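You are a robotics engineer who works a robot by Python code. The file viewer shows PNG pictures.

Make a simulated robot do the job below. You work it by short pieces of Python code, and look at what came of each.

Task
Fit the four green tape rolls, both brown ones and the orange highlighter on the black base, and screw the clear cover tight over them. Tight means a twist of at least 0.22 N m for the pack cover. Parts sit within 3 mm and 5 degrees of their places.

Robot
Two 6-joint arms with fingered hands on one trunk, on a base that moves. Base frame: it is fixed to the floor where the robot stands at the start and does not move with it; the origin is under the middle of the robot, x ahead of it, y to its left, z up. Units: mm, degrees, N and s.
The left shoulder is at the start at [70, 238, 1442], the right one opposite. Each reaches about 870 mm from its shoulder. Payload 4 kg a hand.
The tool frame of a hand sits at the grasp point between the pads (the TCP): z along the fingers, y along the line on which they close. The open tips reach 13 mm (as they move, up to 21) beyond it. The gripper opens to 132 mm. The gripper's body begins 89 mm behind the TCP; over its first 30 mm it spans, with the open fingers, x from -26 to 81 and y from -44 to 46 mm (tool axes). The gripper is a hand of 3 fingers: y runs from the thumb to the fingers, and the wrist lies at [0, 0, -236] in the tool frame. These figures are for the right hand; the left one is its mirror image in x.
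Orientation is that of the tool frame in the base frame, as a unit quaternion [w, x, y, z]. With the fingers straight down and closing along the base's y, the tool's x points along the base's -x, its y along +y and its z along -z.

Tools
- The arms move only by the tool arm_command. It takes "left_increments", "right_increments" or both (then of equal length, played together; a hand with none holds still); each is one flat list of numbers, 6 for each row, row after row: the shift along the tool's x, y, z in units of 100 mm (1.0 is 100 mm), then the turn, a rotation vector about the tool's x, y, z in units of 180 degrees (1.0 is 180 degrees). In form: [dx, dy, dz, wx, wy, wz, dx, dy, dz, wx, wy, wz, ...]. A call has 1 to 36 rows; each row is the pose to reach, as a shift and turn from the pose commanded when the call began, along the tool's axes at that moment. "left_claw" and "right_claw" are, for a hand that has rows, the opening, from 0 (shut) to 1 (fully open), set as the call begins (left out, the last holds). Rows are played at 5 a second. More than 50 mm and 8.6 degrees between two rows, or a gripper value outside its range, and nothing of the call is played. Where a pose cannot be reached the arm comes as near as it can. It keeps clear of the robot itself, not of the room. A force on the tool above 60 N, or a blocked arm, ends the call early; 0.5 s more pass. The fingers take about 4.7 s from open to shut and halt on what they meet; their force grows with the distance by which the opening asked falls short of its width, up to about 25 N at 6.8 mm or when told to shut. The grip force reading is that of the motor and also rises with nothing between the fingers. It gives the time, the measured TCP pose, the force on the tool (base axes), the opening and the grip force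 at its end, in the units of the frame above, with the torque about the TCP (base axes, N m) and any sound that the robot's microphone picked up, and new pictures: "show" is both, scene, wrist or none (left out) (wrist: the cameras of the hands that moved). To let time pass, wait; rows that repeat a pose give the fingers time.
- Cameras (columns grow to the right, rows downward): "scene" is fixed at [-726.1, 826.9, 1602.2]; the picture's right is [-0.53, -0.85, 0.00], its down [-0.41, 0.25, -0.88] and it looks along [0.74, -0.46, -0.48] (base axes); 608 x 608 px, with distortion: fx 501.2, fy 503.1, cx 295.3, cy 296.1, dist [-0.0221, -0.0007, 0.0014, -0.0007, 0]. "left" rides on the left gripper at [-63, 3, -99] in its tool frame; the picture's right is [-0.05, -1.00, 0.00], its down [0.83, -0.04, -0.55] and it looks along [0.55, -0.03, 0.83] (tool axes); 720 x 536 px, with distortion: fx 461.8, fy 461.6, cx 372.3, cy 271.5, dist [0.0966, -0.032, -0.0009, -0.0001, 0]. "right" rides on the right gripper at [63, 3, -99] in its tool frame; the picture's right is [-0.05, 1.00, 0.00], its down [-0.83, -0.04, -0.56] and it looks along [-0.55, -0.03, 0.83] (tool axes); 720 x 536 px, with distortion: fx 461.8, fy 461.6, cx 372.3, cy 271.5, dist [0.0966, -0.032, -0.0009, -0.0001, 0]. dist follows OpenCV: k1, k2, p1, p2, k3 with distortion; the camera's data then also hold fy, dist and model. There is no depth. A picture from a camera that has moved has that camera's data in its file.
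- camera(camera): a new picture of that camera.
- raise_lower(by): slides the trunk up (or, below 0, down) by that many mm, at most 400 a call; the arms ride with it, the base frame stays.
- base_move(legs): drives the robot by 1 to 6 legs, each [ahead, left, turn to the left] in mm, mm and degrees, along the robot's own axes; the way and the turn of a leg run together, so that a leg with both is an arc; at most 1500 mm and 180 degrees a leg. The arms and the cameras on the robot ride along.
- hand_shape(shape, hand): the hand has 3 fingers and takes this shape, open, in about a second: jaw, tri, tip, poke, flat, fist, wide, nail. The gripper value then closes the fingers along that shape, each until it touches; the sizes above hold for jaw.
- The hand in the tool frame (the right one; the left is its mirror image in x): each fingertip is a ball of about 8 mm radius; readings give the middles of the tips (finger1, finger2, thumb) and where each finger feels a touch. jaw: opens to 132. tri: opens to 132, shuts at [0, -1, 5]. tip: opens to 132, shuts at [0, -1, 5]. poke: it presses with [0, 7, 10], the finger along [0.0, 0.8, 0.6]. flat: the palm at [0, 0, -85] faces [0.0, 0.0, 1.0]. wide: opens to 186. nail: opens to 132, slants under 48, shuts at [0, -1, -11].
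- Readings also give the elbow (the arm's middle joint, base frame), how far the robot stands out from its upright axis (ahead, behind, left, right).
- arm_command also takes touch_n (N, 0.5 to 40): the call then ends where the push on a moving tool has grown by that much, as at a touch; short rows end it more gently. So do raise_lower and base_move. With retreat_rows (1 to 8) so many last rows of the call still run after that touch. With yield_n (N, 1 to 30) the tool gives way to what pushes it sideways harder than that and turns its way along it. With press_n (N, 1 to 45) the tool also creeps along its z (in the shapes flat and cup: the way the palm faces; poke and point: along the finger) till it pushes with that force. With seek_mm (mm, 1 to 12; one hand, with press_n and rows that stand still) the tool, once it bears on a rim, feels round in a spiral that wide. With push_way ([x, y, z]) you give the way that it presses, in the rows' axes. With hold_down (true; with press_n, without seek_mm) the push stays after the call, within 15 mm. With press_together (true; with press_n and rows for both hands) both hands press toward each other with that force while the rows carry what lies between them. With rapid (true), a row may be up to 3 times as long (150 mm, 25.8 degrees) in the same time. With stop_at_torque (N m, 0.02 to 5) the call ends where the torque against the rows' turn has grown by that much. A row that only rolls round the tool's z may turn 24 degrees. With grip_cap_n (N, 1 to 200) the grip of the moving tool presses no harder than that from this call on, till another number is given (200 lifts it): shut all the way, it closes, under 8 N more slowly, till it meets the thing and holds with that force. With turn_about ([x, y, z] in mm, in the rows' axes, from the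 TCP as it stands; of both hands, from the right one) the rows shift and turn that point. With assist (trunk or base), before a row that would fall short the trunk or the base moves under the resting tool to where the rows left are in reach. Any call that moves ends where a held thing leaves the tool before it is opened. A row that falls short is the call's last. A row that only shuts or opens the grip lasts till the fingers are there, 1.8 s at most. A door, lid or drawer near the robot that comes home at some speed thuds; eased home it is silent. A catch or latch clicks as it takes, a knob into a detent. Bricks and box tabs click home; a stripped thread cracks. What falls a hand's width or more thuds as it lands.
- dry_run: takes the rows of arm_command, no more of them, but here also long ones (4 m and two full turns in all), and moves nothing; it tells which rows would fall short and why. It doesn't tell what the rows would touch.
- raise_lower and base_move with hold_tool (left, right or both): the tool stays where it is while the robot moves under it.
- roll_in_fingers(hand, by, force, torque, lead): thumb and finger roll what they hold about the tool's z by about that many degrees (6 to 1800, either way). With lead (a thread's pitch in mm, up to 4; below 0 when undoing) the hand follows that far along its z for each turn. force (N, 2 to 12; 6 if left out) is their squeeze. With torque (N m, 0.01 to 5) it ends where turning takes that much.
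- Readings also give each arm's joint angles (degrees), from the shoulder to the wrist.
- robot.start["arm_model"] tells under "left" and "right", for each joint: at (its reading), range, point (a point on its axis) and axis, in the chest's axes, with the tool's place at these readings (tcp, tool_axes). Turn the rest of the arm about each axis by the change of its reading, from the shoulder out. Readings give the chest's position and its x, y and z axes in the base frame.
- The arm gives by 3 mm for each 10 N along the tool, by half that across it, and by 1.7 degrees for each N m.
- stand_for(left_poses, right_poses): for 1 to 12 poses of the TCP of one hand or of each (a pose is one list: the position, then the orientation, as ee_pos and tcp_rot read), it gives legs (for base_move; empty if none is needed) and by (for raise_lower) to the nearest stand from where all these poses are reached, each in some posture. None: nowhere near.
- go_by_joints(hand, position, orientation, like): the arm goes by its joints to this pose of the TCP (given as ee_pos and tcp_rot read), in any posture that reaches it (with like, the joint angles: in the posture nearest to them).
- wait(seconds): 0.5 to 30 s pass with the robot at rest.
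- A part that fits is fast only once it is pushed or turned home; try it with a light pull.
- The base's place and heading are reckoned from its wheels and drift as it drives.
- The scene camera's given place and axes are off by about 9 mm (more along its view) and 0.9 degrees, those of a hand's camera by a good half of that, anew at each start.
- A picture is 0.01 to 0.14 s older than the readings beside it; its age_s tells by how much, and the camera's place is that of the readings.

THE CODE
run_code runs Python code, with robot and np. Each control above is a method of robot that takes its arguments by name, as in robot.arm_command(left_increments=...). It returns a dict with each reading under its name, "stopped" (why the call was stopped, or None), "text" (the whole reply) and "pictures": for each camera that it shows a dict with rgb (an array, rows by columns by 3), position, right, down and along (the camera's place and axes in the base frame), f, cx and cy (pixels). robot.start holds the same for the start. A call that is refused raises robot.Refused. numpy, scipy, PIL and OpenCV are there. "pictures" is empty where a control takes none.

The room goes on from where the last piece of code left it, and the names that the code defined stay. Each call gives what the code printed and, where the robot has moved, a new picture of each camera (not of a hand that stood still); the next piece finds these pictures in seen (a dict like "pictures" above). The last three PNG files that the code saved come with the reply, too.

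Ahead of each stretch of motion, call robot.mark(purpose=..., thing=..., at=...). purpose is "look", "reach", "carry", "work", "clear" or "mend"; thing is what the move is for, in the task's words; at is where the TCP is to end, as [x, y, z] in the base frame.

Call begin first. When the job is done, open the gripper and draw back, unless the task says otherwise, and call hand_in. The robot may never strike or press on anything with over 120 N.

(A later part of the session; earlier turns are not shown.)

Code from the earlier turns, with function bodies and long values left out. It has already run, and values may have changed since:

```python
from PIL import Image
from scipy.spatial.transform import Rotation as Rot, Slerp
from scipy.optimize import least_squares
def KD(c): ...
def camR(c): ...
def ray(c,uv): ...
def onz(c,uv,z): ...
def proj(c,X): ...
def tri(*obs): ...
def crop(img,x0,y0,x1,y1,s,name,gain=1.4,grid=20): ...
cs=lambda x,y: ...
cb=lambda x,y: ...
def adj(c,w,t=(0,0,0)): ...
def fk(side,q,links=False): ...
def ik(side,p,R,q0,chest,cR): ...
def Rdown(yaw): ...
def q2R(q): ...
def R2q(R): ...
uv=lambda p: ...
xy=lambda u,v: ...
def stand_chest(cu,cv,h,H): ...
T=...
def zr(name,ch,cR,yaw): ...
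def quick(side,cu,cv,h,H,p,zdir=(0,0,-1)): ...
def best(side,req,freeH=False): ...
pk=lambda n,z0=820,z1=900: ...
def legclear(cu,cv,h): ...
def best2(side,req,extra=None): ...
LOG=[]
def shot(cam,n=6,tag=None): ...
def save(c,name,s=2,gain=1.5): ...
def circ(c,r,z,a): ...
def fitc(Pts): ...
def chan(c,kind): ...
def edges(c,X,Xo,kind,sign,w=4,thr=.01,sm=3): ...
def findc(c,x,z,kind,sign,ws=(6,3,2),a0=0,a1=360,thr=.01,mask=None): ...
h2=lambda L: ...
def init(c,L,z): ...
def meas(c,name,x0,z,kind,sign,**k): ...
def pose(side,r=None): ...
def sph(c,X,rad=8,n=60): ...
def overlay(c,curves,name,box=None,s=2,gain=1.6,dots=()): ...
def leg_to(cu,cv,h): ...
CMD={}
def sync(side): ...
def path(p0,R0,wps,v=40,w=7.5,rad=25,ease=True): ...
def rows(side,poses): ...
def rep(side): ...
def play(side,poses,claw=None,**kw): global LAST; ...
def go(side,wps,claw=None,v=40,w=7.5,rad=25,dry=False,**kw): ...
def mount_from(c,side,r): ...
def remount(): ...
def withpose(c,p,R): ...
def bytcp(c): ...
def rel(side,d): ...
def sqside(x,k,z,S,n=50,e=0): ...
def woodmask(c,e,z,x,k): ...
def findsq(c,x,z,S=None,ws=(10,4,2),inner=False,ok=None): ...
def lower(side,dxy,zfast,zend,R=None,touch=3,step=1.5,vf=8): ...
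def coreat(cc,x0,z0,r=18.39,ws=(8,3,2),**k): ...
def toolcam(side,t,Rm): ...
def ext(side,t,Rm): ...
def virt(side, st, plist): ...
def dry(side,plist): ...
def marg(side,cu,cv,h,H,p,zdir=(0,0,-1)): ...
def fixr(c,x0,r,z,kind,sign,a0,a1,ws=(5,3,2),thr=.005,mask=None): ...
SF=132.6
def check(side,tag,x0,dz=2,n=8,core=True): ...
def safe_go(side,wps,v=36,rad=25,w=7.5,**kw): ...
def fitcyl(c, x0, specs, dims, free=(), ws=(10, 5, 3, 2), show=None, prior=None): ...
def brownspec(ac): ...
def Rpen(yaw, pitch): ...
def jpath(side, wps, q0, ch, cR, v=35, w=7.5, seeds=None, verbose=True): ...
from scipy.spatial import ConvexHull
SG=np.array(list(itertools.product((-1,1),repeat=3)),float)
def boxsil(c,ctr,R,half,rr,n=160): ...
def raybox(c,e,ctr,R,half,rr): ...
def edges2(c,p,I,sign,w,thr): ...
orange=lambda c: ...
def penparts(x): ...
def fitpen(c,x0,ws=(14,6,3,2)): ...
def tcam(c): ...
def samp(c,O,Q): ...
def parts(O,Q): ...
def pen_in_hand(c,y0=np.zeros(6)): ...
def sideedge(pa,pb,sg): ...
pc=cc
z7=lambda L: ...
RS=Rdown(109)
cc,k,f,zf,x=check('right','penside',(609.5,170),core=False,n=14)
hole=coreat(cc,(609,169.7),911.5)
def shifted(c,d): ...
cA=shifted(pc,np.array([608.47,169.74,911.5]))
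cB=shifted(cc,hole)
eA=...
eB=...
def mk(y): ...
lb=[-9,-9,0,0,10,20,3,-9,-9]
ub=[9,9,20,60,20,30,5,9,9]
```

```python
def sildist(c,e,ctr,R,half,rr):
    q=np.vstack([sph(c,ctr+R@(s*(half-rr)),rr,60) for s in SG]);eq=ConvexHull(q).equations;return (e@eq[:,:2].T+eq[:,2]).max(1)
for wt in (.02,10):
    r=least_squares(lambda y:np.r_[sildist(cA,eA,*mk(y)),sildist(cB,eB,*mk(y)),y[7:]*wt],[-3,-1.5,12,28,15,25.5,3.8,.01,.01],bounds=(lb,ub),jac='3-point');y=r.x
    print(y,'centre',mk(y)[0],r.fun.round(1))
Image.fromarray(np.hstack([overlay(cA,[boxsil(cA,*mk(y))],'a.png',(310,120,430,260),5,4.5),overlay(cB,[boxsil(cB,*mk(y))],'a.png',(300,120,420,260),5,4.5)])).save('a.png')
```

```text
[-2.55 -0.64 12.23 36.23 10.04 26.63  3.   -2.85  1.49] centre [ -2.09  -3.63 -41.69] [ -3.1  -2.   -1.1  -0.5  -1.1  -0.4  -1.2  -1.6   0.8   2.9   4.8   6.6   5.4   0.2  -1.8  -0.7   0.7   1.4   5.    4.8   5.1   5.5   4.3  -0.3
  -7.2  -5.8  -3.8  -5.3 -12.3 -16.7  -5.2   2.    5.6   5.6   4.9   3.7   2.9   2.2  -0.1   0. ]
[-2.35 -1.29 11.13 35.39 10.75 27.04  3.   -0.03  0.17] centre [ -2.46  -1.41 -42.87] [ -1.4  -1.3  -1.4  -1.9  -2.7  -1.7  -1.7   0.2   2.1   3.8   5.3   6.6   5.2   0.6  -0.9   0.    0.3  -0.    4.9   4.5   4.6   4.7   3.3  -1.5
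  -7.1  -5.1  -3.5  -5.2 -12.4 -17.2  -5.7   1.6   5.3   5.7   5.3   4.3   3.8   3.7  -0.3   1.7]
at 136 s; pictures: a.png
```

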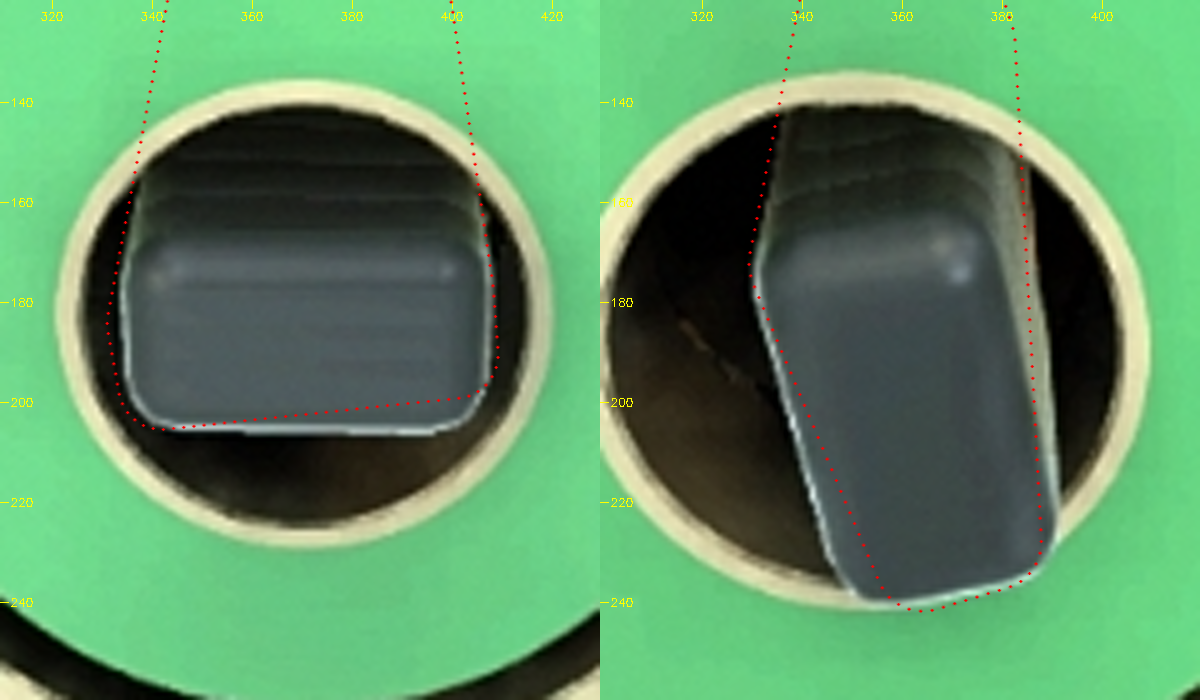

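```python
eB=eB+[0,30]
for wt in (.02,10):
    r=least_squares(lambda y:np.r_[sildist(cA,eA,*mk(y)),sildist(cB,eB,*mk(y)),y[7:]*wt],[-3,-1.5,12,28,15,25.5,3.8,.01,.01],bounds=(lb,ub),jac='3-point');y=r.x
    print(y,'centre',mk(y)[0],r.fun.round(1))
ypen=y
Image.fromarray(np.hstack([overlay(cA,[boxsil(cA,*mk(y))],'a.png',(310,120,430,260),5,4.5),overlay(cB,[boxsil(cB,*mk(y))],'a.png',(300,120,420,260),5,4.5)])).save('a.png')
```

```text
[-3.04 -1.38 11.76 27.69 15.14 25.79  4.08  0.04 -0.26] centre [ -2.84  -1.24 -42.24] [-0.2 -0.2 -0.3  0.3  0.3  0.   0.4 -0.   0.1  0.1  0.  -0.2  0.4  0.4  0.4  0.1 -0.1 -0.4 -0.2 -0.4 -0.2  0.2 -0.2  0.1  0.   0.1 -0.1  0.2 -0.3
 -0.  -0.5  0.  -0.2  0.3  0.5  0.  -0.1 -0.4  0.  -0. ]
[-2.98 -1.34 11.67 27.71 15.02 25.78  3.96 -0.   -0.02] centre [ -2.96  -1.33 -42.33] [-0.3 -0.2 -0.2  0.3  0.3  0.   0.3 -0.1  0.1  0.2  0.1 -0.2  0.3  0.4  0.4  0.1 -0.1 -0.4  0.  -0.3 -0.2  0.1 -0.3  0.1  0.   0.1 -0.1  0.1 -0.3
 -0.  -0.5  0.1  0.1  0.5  0.5 -0.1 -0.3 -0.7 -0.  -0.2]
at 136 s; pictures: a.png
```

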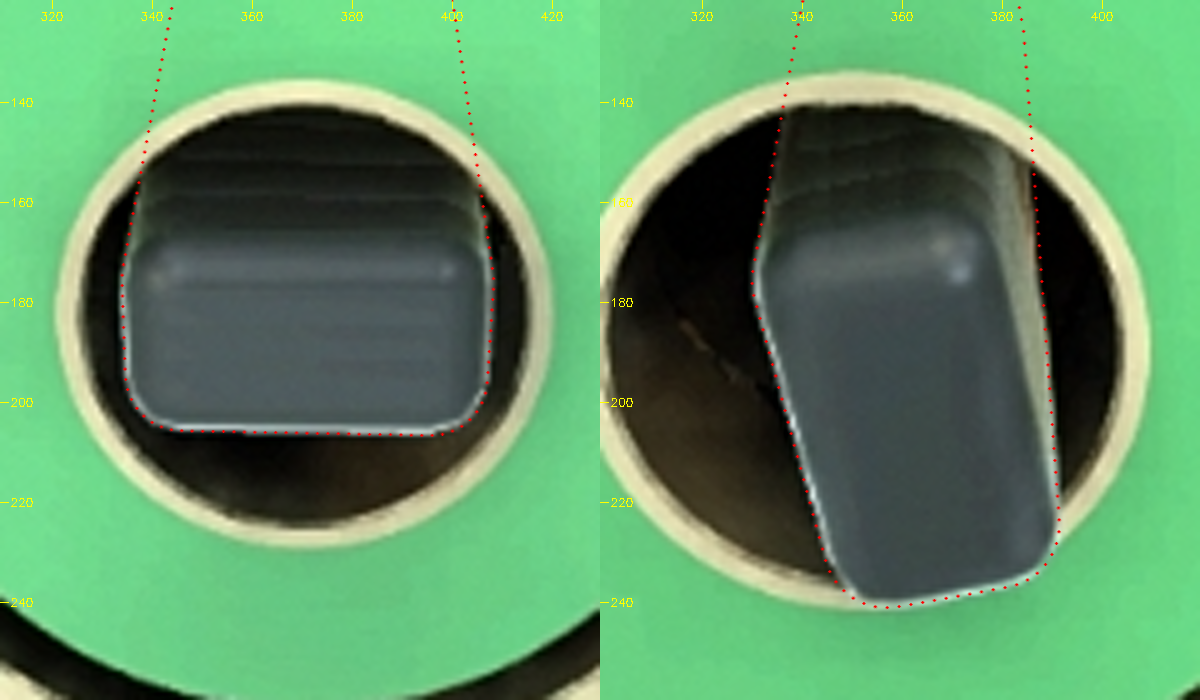

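```python
pen=hole+ypen[:3];print(pen)
robot.mark(purpose='mend',thing='orange highlighter',at=[float(hole[0]),float(hole[1]),926])
LAST=robot.hand_shape(shape='tip',hand='right');rep('right')
d=np.r_[pen[:2],940]-pose('right')[0];print(d)
ps=path(*CMD['right'],[(rel('right',d),RS)],v=1.0,rad=1)
play('right',ps,claw=29/132)
c25=shot('right',n=8,tag='pre_pinch');cc=bytcp(c25);h_=coreat(cc,hole,911.8);save(cc,'a.png',gain=2.6)
```

```text
[607.32 169.01 923.6 ]
right t 136.9 stop None pos [604.7 168.9 950.8] err [-0.3  2.4  1.8] rot [ 0.13  0.19 -0.04] F [-0.8, -0.1, 0.1] T [-0.02, -0.02, 0.0] w 130.4 gf 0.2 tips [[12.1, 74.4, 4.9], [-11.6, 73.3, 5.2], [0.1, -75.2, 4.7]] q [-24.0, -0.9, 0.0, 119.5, -0.5, -95.5, -168.1] chest [242.3, 219.6, 1491.3]
[  2.62   0.11 -10.8 ]
right t 141.8 stop None pos [607.9 168.4 940.7] err [0.28 1.79 2.5 ] rot [ 0.13  0.19 -0.04] F [0.3, 0.7, -0.5] T [0.02, -0.01, -0.03] w 28.0 gf 0.1 tips [[11.4, 21.7, 4.5], [-11.3, 22.4, 4.4], [-0.1, -23.7, 5.0]] q [-23.6, -0.6, 0.0, 117.4, -0.3, -93.8, -168.0] chest [242.3, 219.6, 1491.3]
  > right joints allow a turn about the tool's z of: [340.0, 0.0]
core [611.41 169.27] z 911.7 (114, 0.08)
at 142 s; pictures: scene, right, a.png
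```

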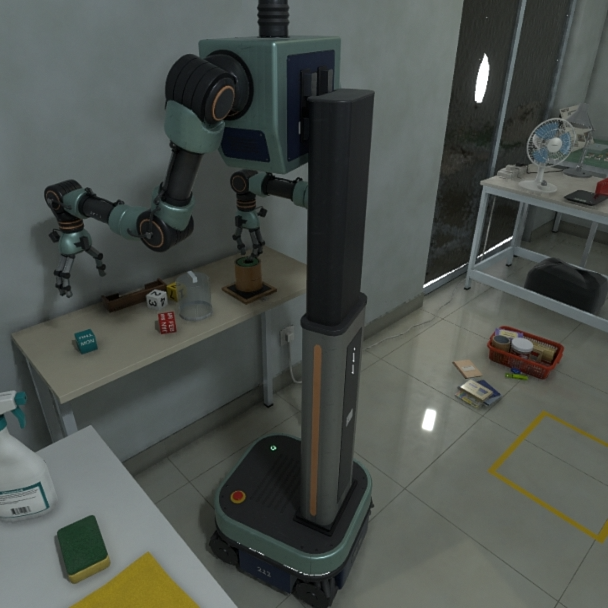

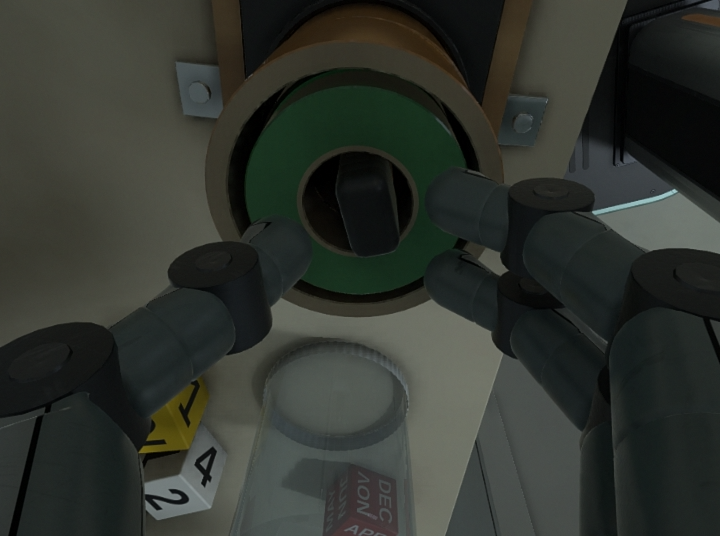

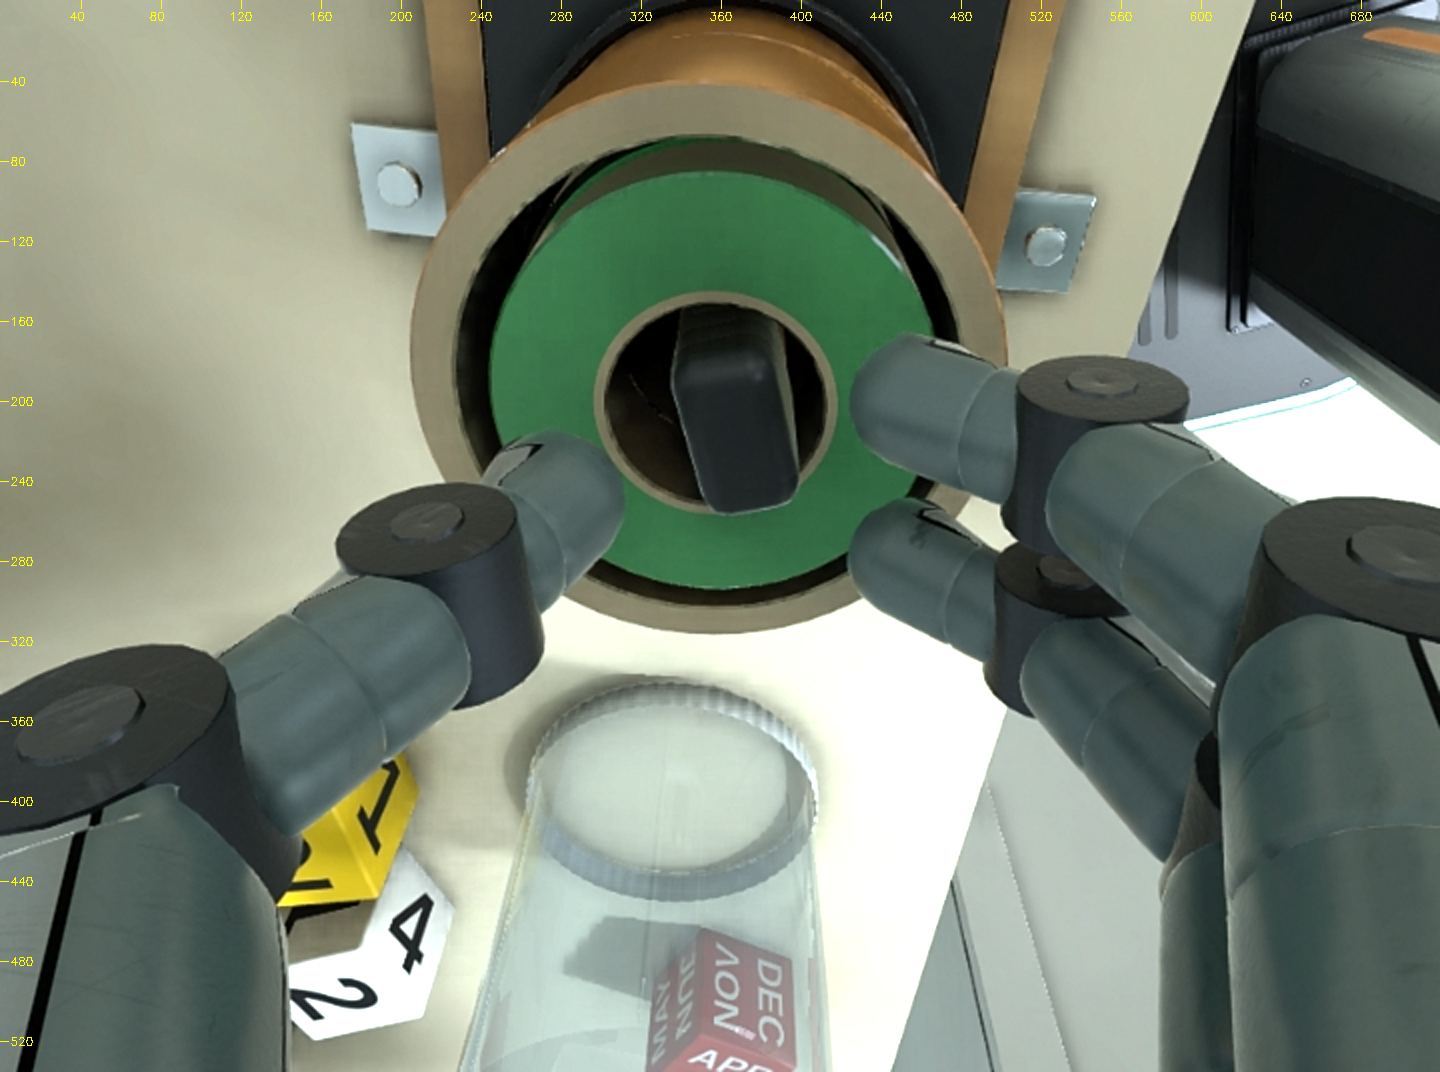

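```python
p0=CMD['right'][0]
play('right',[(p0+[0,0,-d],RS) for d in (3,7,10,12.5,14,14.8)],touch_n=2.5)
c26=shot('right',n=6,tag='at_pinch');h_=coreat(bytcp(c26),h_,911.8,a0=190,a1=390);p,R=pose('right');print(R.T@(h_+ypen[:3]-p))
play('right',[CMD['right']],claw=0,grip_cap_n=4)
if LAST['right_finger_force']<2.5: play('right',[CMD['right']],claw=0)
c27=shot('right',n=10,tag='pinch');h_=coreat(bytcp(c27),h_,911.8,a0=235,a1=380)
Image.fromarray(np.hstack([crop(c['rgb'],280,140,450,320,4,'a.png',4) for c in (c26,c27)])).save('a.png')
```

```text
right t 143.3 stop None pos [607.1 167.8 924.6] err [-0.52  1.19  1.2 ] rot [ 0.13  0.19 -0.04] F [-0.6, -0.1, -0.1] T [-0.01, 0.02, 0.0] w 28.0 gf 0.0 tips [[11.4, 21.7, 4.5], [-11.3, 22.4, 4.4], [-0.1, -23.7, 5.0]] q [-23.4, -0.5, 0.0, 114.5, -0.2, -91.1, -167.9] chest [242.2, 219.7, 1491.3]
  > right joints allow a turn about the tool's z of: [340.0, 0.0]
core [610.56 168.8 ] z 910.4 (109, 0.03)
[ 0.49 -0.35  2.49]
right t 144.6 stop None pos [607.2 167.6 924.5] err [-0.42  0.99  1.1 ] rot [ 0.13  0.19 -0.04] F [0.6, -1.1, 0.4] T [-0.02, -0.02, 0.03] w 12.2 gf 3.6 tips [[12.7, 12.5, 4.9], [-12.2, 14.4, 5.5], [-0.3, -13.8, 4.4]] q [-23.4, -0.5, 0.0, 114.5, -0.2, -91.1, -167.9] chest [242.4, 219.6, 1491.3]
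  > left_mean force: [0.11, -0.09, 0.16]
  > right_mean force: [-0.04, 0.12, 0.5]
  > right_touch: [[10.1, 7.5, 6.7], [-9.6, 7.8, 6.0], [-0.4, -7.2, 4.6]]
  > right joints allow a turn about the tool's z of: [340.0, 0.0]
core [610.66 168.8 ] z 910.3 (104, 0.04)
at 145 s; pictures: scene, right, a.png
```

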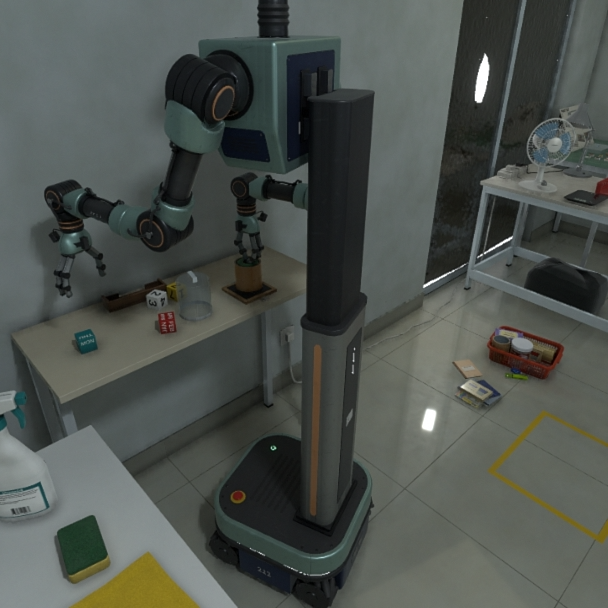

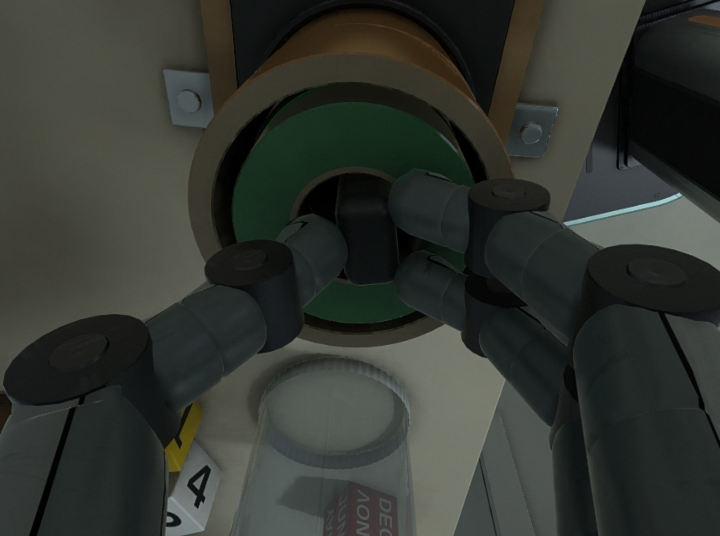

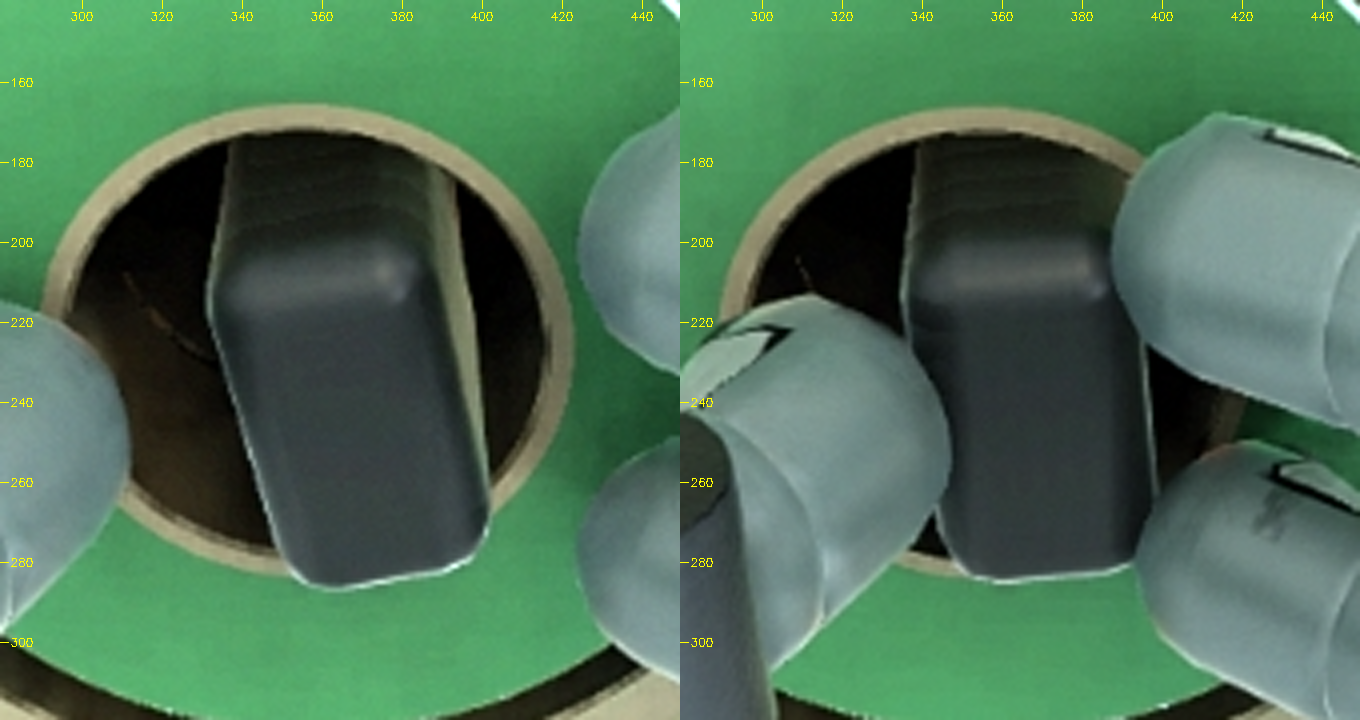

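```python
p0=CMD['right'][0];sh=np.array([3.0,1.3,0])
play('right',[(p0+sh*s+[0,0,z],RS) for s,z in ((0,1),(.1,2),(.45,2.3),(.8,2.3),(1,2))])
c28=shot('right',n=14,tag='pinch2');h_=coreat(bytcp(c28),h_,910.6,a0=235,a1=380);p,R=pose('right');print(R.T@(h_-p))
Image.fromarray(np.hstack([crop(c['rgb'],315,160,420,300,7,'a.png',5,10) for c in (c27,c28)])).save('a.png')
```

```text
right t 145.9 stop None pos [610.2 169.9 926.6] err [-0.42  1.99  1.2 ] rot [ 0.13  0.19 -0.04] F [0.6, 0.0, 0.7] T [-0.05, 0.03, -0.01] w 11.3 gf 4.3 tips [[12.7, 12.5, 4.9], [-12.2, 14.4, 5.5], [-0.3, -13.8, 4.4]] q [-22.8, -0.4, 0.0, 114.6, -0.1, -91.7, -167.8] chest [242.5, 219.5, 1491.3]
  > right_touch: [[9.9, 7.6, 5.9], [-9.6, 8.1, 6.6], [0.0, -7.2, 6.1]]
  > right joints allow a turn about the tool's z of: [340.0, 0.0]
core [610.44 169.73] z 910.0 (104, 0.05)
[ 0.29 -0.21 16.61]
at 146 s; pictures: scene, right, a.png
```

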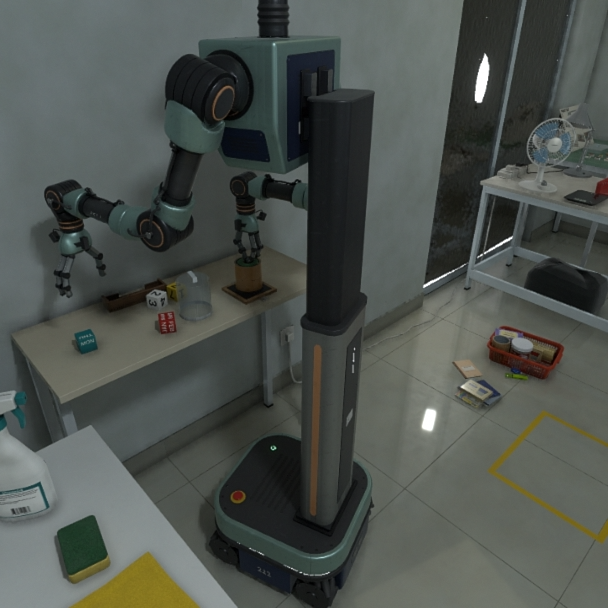

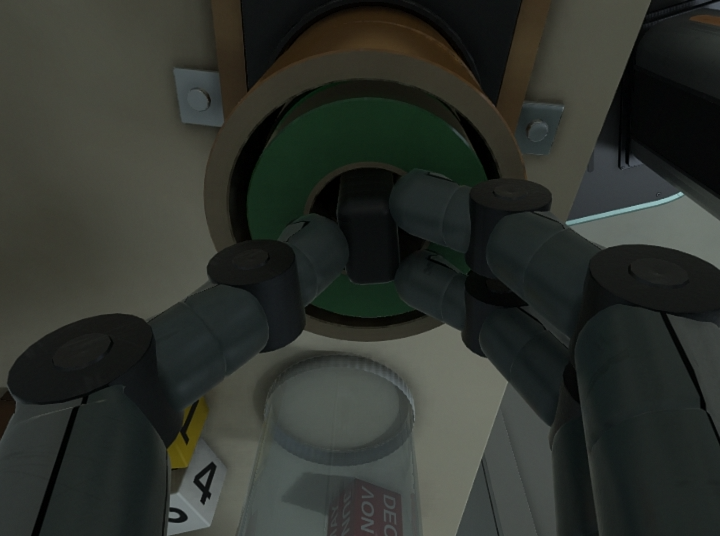

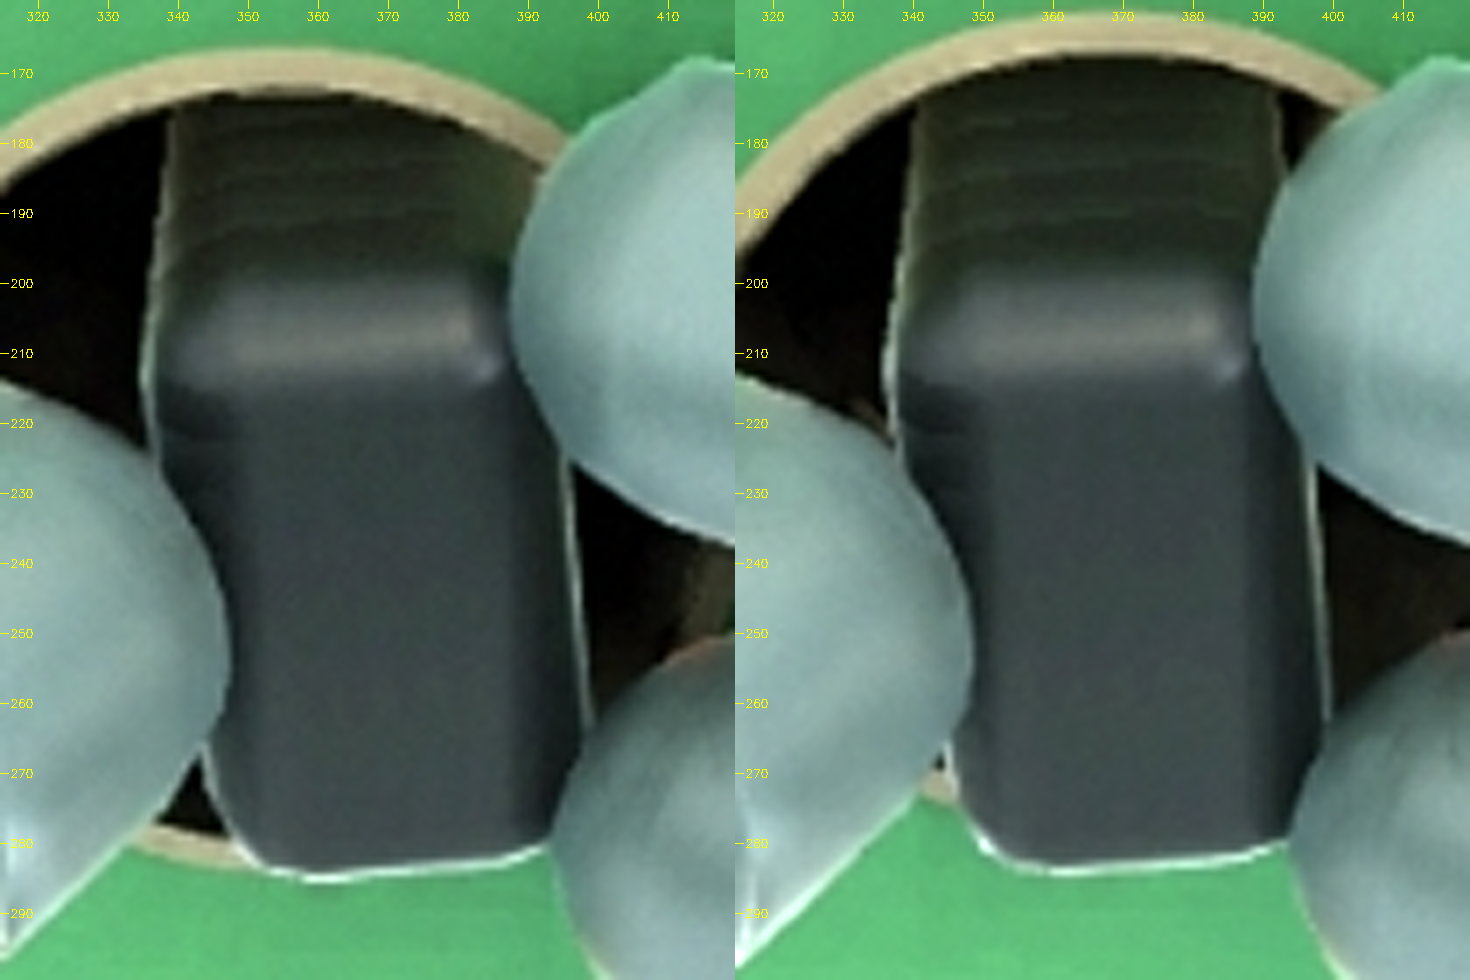

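```python
p0=CMD['right'][0]
play('right',[(p0+[.3,.1,-z],RS) for z in (.8,1.6,2.2,2.4)])
robot.mark(purpose='clear',thing='orange highlighter',at=[610,170,975])
play('right',[CMD['right']],claw=40/132)
c29=shot('right',n=14,tag='rel_pinch');cc=bytcp(c29);h_=coreat(cc,h_,910.6,a0=150,a1=420)
cC=shifted(cc,h_);y=ypen.copy();y[:2]=0;y[3]=19
overlay(cC,[boxsil(cC,*mk(y))],'a.png',(290,150,450,310),7,4.5);
```

```text
right t 146.8 stop None pos [611.6 170.2 924.4] err [0.68 2.19 1.4 ] rot [ 0.13  0.19 -0.04] F [0.2, -0.1, 1.2] T [-0.06, -0.04, 0.02] w 11.3 gf 4.3 tips [[12.7, 12.5, 4.9], [-12.2, 14.4, 5.5], [-0.3, -13.8, 4.4]] q [-22.7, -0.4, 0.0, 114.1, -0.1, -91.3, -167.8] chest [242.2, 219.6, 1491.3]
  > right_touch: [[10.0, 7.0, 6.3], [-10.2, 7.7, 5.5], [0.7, -7.2, 6.7]]
  > right joints allow a turn about the tool's z of: [340.0, 0.0]
right t 148.2 stop None pos [610.1 169.3 923.2] err [-0.82  1.29  0.2 ] rot [ 0.13  0.19 -0.04] F [0.8, 0.0, -0.5] T [0.01, 0.04, -0.02] w 39.6 gf 0.0 tips [[11.7, 28.1, 4.8], [-12.9, 28.4, 4.7], [-0.5, -28.6, 4.1]] q [-22.8, -0.5, 0.0, 114.0, -0.2, -91.2, -167.9] chest [242.3, 219.6, 1491.3]
  > left_mean force: [-0.01, 0.01, 0.02]
  > right_mean force: [0.09, -0.05, 0.25]
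  > right joints allow a turn about the tool's z of: [340.0, 0.0]
core [610.66 168.41] z 909.7 (120, 0.01)
at 148 s; pictures: scene, right, a.png
```

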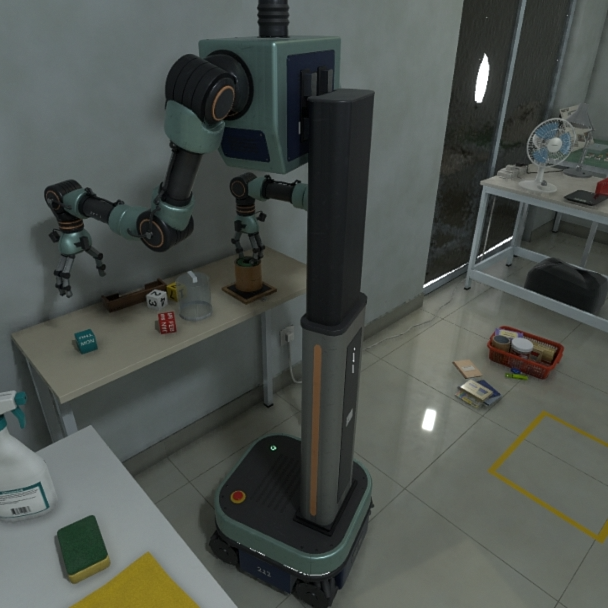

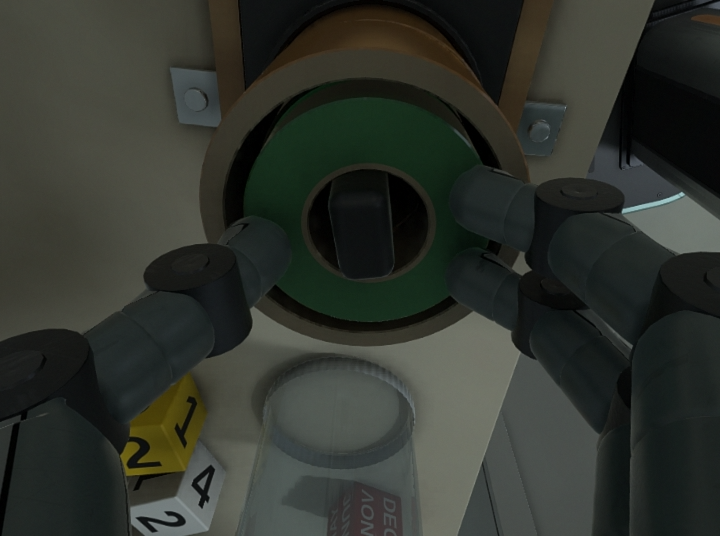

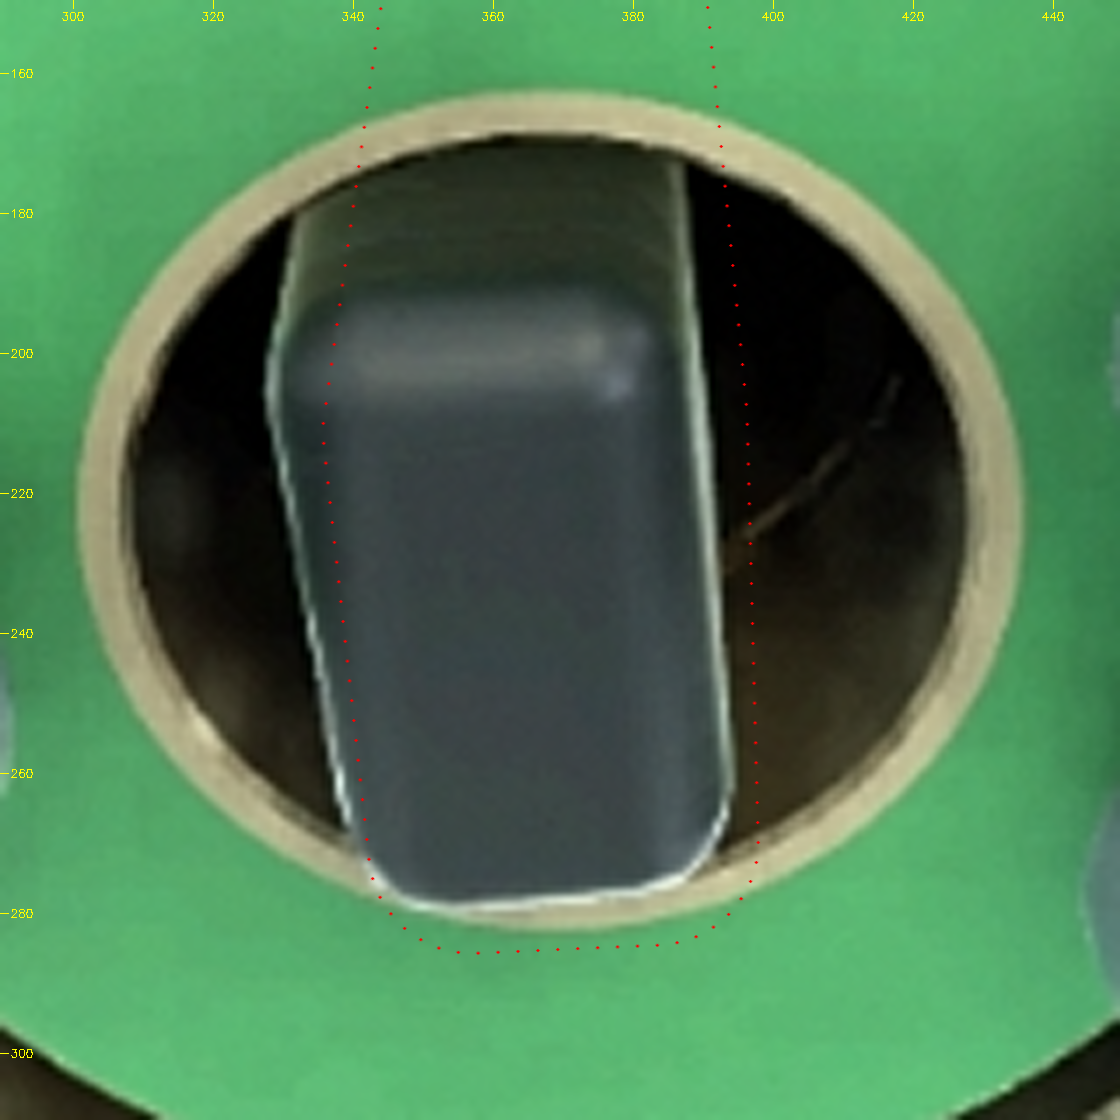

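```python
eC=z7([(293,220),(282,280),(268,350),(266,400),(282,500),(303,620),(325,740),(345,830),(375,888),(440,911),(540,905),(640,894),(695,875),(728,825),(734,770),(726,600),(713,450),(699,300),(688,180)])+[0,60]
def fy(v): y=ypen.copy();y[[0,1,3]]=v[:3];y[7:]=0;return y
r=least_squares(lambda v:sildist(cC,eC,*mk(fy(v))),[1,-1,20],jac='3-point');print(r.x,np.hypot(*r.x[:2]),r.fun.round(1))
# hole against the frame, in views from different sides
for tag in ('upb2','hovb1','pencheck'):
    c=bytcp([c for c in LOG if c['tag']==tag][0]);k=coreat(c,(610,168),911.5);f,zf,_,_=findsq(c,(k[0],k[1],10.9,SF),k[2]-100.5,S=SF,ws=(5,3,2));print(tag,k[:2]-f[:2])
```

```text
[ 1.96 -1.56 22.44] 2.499173162180119 [-0.3 -0.2  0.  -0.1  0.2  0.4  0.4 -0.   0.4 -0.3  0.  -0.2  0.1 -0.2  0.   0.7  0.4  0.1 -0.2]
core [612.91 165.69] z 911.9 (120, 0.03)
frame [612.94 165.29  10.8  132.6 ] z 811.7 [20 21 21 18] 0.14
upb2 [-0.04  0.4 ]
core [609.8  170.02] z 910.6 (120, 0.03)
frame [610.74 170.28  10.93 132.6 ] z 809.6 [ 8 42  0 22] 0.1
hovb1 [-0.94 -0.26]
core [608.47 169.74] z 911.5 (120, 0.02)
frame [609.24 169.81  11.06 132.6 ] z 810.3 [ 3 23  7 37] 0.1
pencheck [-0.77 -0.07]
at 148 s; pictures: none, as the robot has not moved
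```

```python
G=np.meshgrid(np.arange(60,340,5.),np.arange(0,375,5.),np.arange(15,75,5.),np.array([1491.]),indexing='ij')
req=[pk('cover',903,1020),pk('base',905,1045)]
ms={f'{nm}{z}':marg('right',*G,(*T[nm],z)) for grp in req for nm,z in grp}
ms['mid']=marg('right',*G,(637,170,1045))
m=np.minimum.reduce(list(ms.values()));m=np.where(legclear(*G[:3])>70,m,-99)
for k in range(m.shape[2]):
    mm=m[:,:,k,0];i=np.unravel_index(mm.argmax(),mm.shape)+(k,0);h=np.radians(G[2][i]);print(round(m[i],1),[float(g[i]) for g in G],{a:round(float(b[i]),1) for a,b in ms.items()},'left hand',round(G[0][i]+526*np.cos(h)-209*np.sin(h)),round(G[1][i]+526*np.sin(h)+209*np.cos(h)))
c=bytcp([c for c in LOG if c['tag']=='penside'][0])
print('skirt outer bottom',init(c,[(524,765),(545,715),(600,670),(670,656),(740,672),(795,720),(810,775)],803))
print('skirt inner bottom',init(c,[(540,770),(570,825),(620,848),(680,854),(740,835),(780,770),(670,685)],803))
crop(c['rgb'],220,315,430,536,5,'a.png',2.4)
```

```text
7.0 [60.0, 370.0, 15.0, 1491.0] {'cover903': 16.2, 'cover1020': 10.6, 'base905': 16.1, 'base1045': 12.6, 'mid': 7.0} left hand 514 708
8.7 [60.0, 370.0, 20.0, 1491.0] {'cover903': 22.2, 'cover1020': 9.7, 'base905': 13.8, 'base1045': 8.7, 'mid': 8.8} left hand 483 746
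7.6 [60.0, 310.0, 25.0, 1491.0] {'cover903': 22.6, 'cover1020': 9.1, 'base905': 13.7, 'base1045': 7.9, 'mid': 7.6} left hand 448 722
6.9 [60.0, 255.0, 30.0, 1491.0] {'cover903': 21.9, 'cover1020': 8.9, 'base905': 13.6, 'base1045': 7.1, 'mid': 6.9} left hand 411 699
6.4 [60.0, 200.0, 35.0, 1491.0] {'cover903': 21.3, 'cover1020': 9.2, 'base905': 13.7, 'base1045': 6.8, 'mid': 6.4} left hand 371 673
6.3 [60.0, 150.0, 40.0, 1491.0] {'cover903': 22.0, 'cover1020': 9.6, 'base905': 13.7, 'base1045': 6.3, 'mid': 6.4} left hand 329 648
6.4 [60.0, 95.0, 45.0, 1491.0] {'cover903': 19.0, 'cover1020': 10.6, 'base905': 13.9, 'base1045': 6.7, 'mid': 6.4} left hand 284 615
6.7 [60.0, 40.0, 50.0, 1491.0] {'cover903': 15.0, 'cover1020': 12.0, 'base905': 14.2, 'base1045': 7.3, 'mid': 6.7} left hand 238 577
6.1 [60.0, 0.0, 55.0, 1491.0] {'cover903': 12.9, 'cover1020': 13.1, 'base905': 13.7, 'base1045': 6.1, 'mid': 8.0} left hand 190 551
2.5 [280.0, 65.0, 60.0, 1491.0] {'cover903': 6.0, 'cover1020': 2.5, 'base905': 17.0, 'base1045': 2.6, 'mid': 3.0} left hand 362 625
5.7 [315.0, 95.0, 65.0, 1491.0] {'cover903': 8.5, 'cover1020': 5.8, 'base905': 17.1, 'base1045': 5.7, 'mid': 11.2} left hand 348 660
7.2 [335.0, 120.0, 70.0, 1491.0] {'cover903': 13.5, 'cover1020': 10.7, 'base905': 17.6, 'base1045': 7.2, 'mid': 18.2} left hand 319 686
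skirt outer bottom [572.93 373.15  52.59]
skirt inner bottom [576.44 380.84  46.52]
at 148 s; pictures: a.png
```

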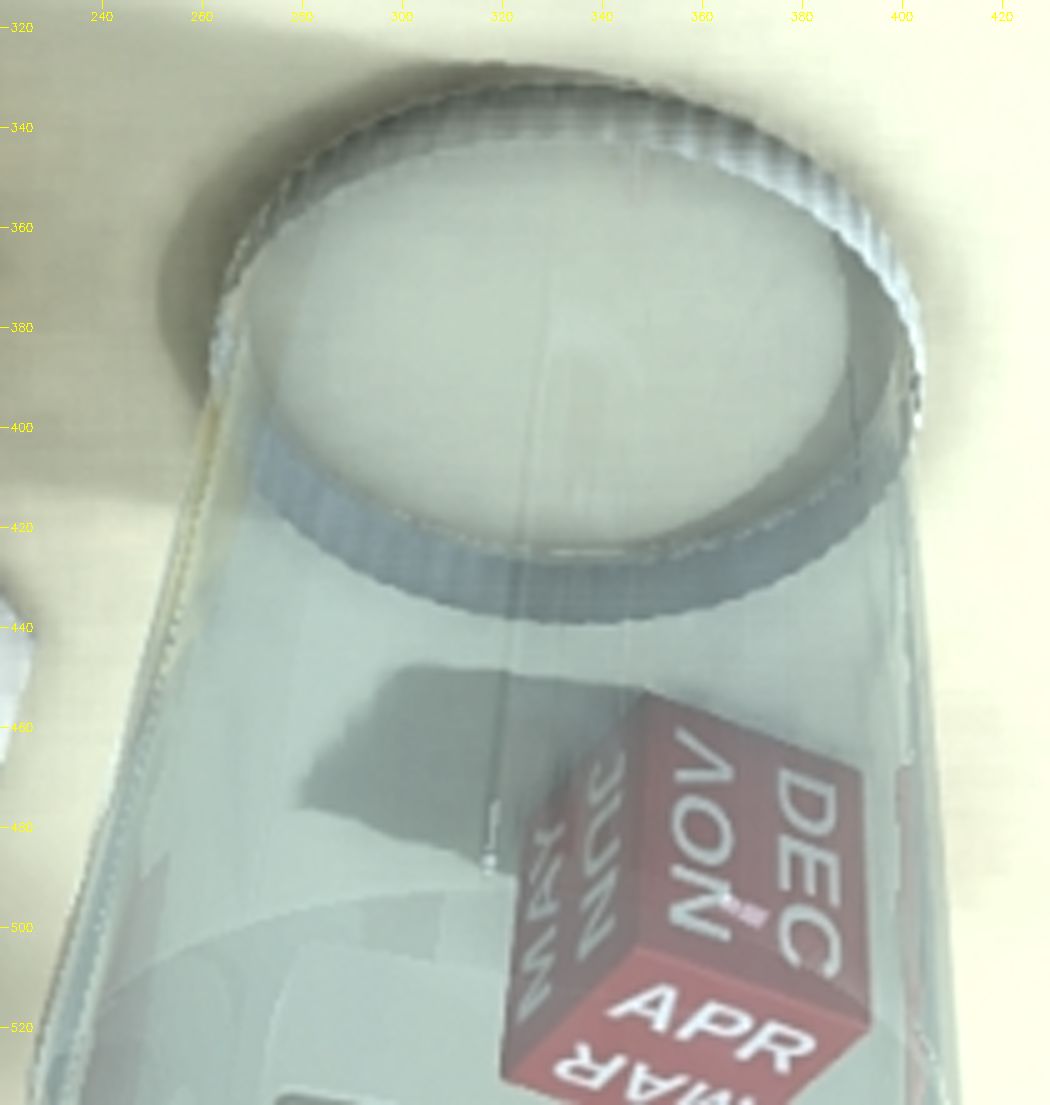

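```python
go('right',[(rel('right',(0,0,54)),RS)],v=25)
c30=shot('right',n=8,tag='up_pen')
robot.mark(purpose='reach',thing='clear cover',at=[574,376,915])
LAST=robot.hand_shape(shape='jaw',hand='right')
st=(70,305,25)
print({n+str(z):round(float(marg('right',*st,1491,(*T[n],z))),1) for grp in req for n,z in grp})
LAST=robot.base_move(legs=[leg_to(*st)]);sync('right');sync('left');rep('right');print(LAST['robot x, y, heading'],uv(LAST['robot x, y, heading']))
ch=np.array(LAST['chest position']);cR=np.array(LAST['chest axes']).T
for nm,z in (('cover',912),('cover',1030),('base',1045),('base',925)):
    print(nm,z,ik('right',np.r_[xy(*T[nm]),z],Rdown(105),[20,10,0,70,0,-90,-160],ch,cR))
```

```text
right t 149.6 stop None pos [610.9 168.8 976.9] err [-0.02  0.79 -0.1 ] rot [ 0.13  0.19 -0.04] F [0.4, -0.8, 0.2] T [0.03, -0.06, 0.01] w 39.5 gf 0.1 tips [[11.7, 28.1, 4.8], [-12.9, 28.4, 4.7], [-0.5, -28.6, 4.1]] q [-22.6, -0.3, 0.0, 123.6, 0.0, -100.9, -167.8] chest [242.3, 219.5, 1491.3]
  > right joints allow a turn about the tool's z of: [340.0, 0.0]
{'cover903': 21.3, 'cover1020': 8.4, 'base905': 13.7, 'base1045': 7.7}
right t 152.8 stop None pos [380.4 295.7 978.5] err [0. 0. 0.] rot [0. 0. 0.] F [0.2, 0.0, -0.9] T [0.04, -0.03, -0.01] w 131.4 gf 0.1 tips [[11.7, 73.5, 5.0], [-12.5, 73.6, 4.6], [-0.3, -75.3, 3.6]] q [-22.6, -0.7, 0.0, 123.7, -0.5, -101.0, -168.1] chest [10.3, 316.5, 1490.5]
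[11.6, 311.8, 36.2] [ 71.94 303.61]
cover 912 (array([  15.36,    6.35,    0.  ,   71.9 ,    6.13,  -87.46, -160.94]), np.float64(1.4373862864477875e-13))
cover 1030 (array([  16.35,    8.36,    0.  ,   91.87,    8.45, -108.29, -158.68]), np.float64(1.9504817970619734e-13))
base 1045 (array([  -4.24,   51.68,    0.  ,   99.34,   51.53,  -91.67, -151.64]), np.float64(1.5496780164187788e-12))
base 925 (array([  -0.93,   35.81,    0.  ,   80.77,   36.25,  -81.7 , -164.41]), np.float64(1.5490086319974521e-13))
at 153 s; pictures: scene, right, left
```

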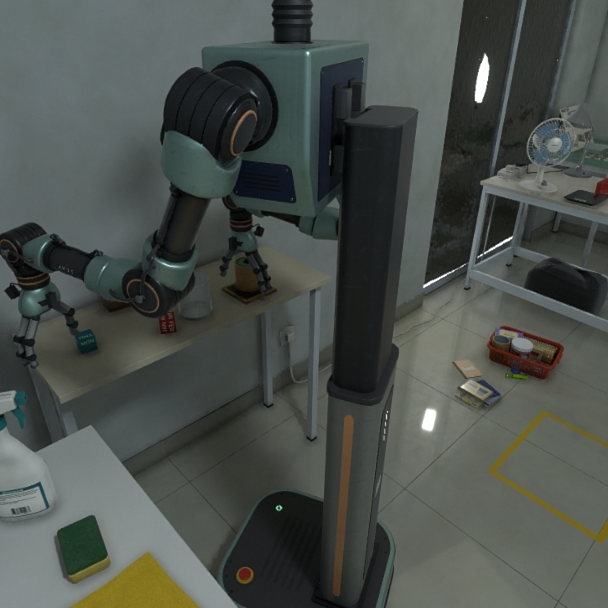

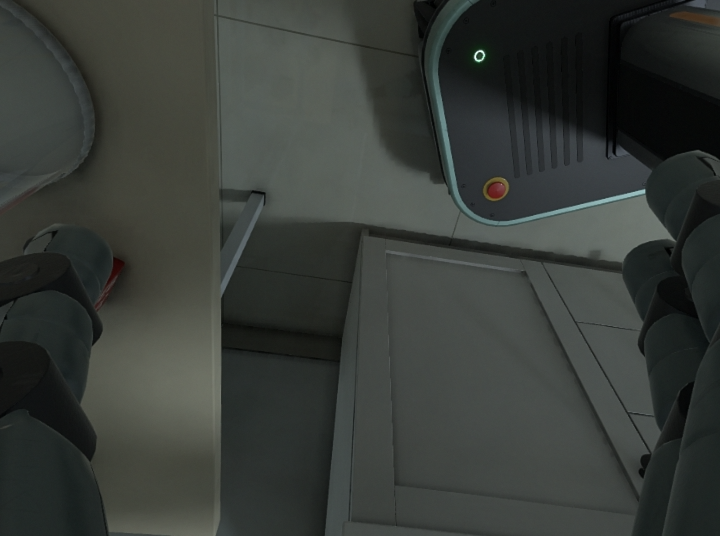

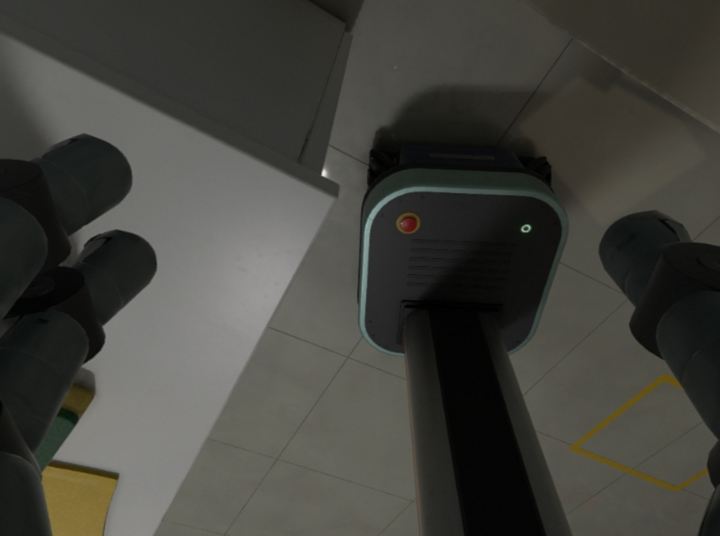

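```python
RC=Rdown(106)
safe_go('right',[((540,358,975),RC),((572,372,962),RC)],v=32,claw=122/132)
c31=shot('right',n=14,tag='pre_cover');save(c31,'a.png',gain=2.2)
```

```text
right t 155.0 stop None pos [574.8 372.  961.2] err [ 2.8  0.  -0.8] rot [-0.07  0.48  0.26] F [0.5, 0.4, -0.4] T [-0.01, -0.01, 0.02] w 120.9 gf 0.2 tips [[11.6, 68.5, 5.4], [-11.2, 69.1, 4.6], [0.0, -70.1, 4.3]] q [13.4, 7.3, 0.0, 83.5, 7.3, -97.2, -161.1] chest [12.3, 316.8, 1492.1]
  > right joints allow a turn about the tool's z of: [330.0, -10.0]
at 155 s; pictures: scene, right, a.png
```

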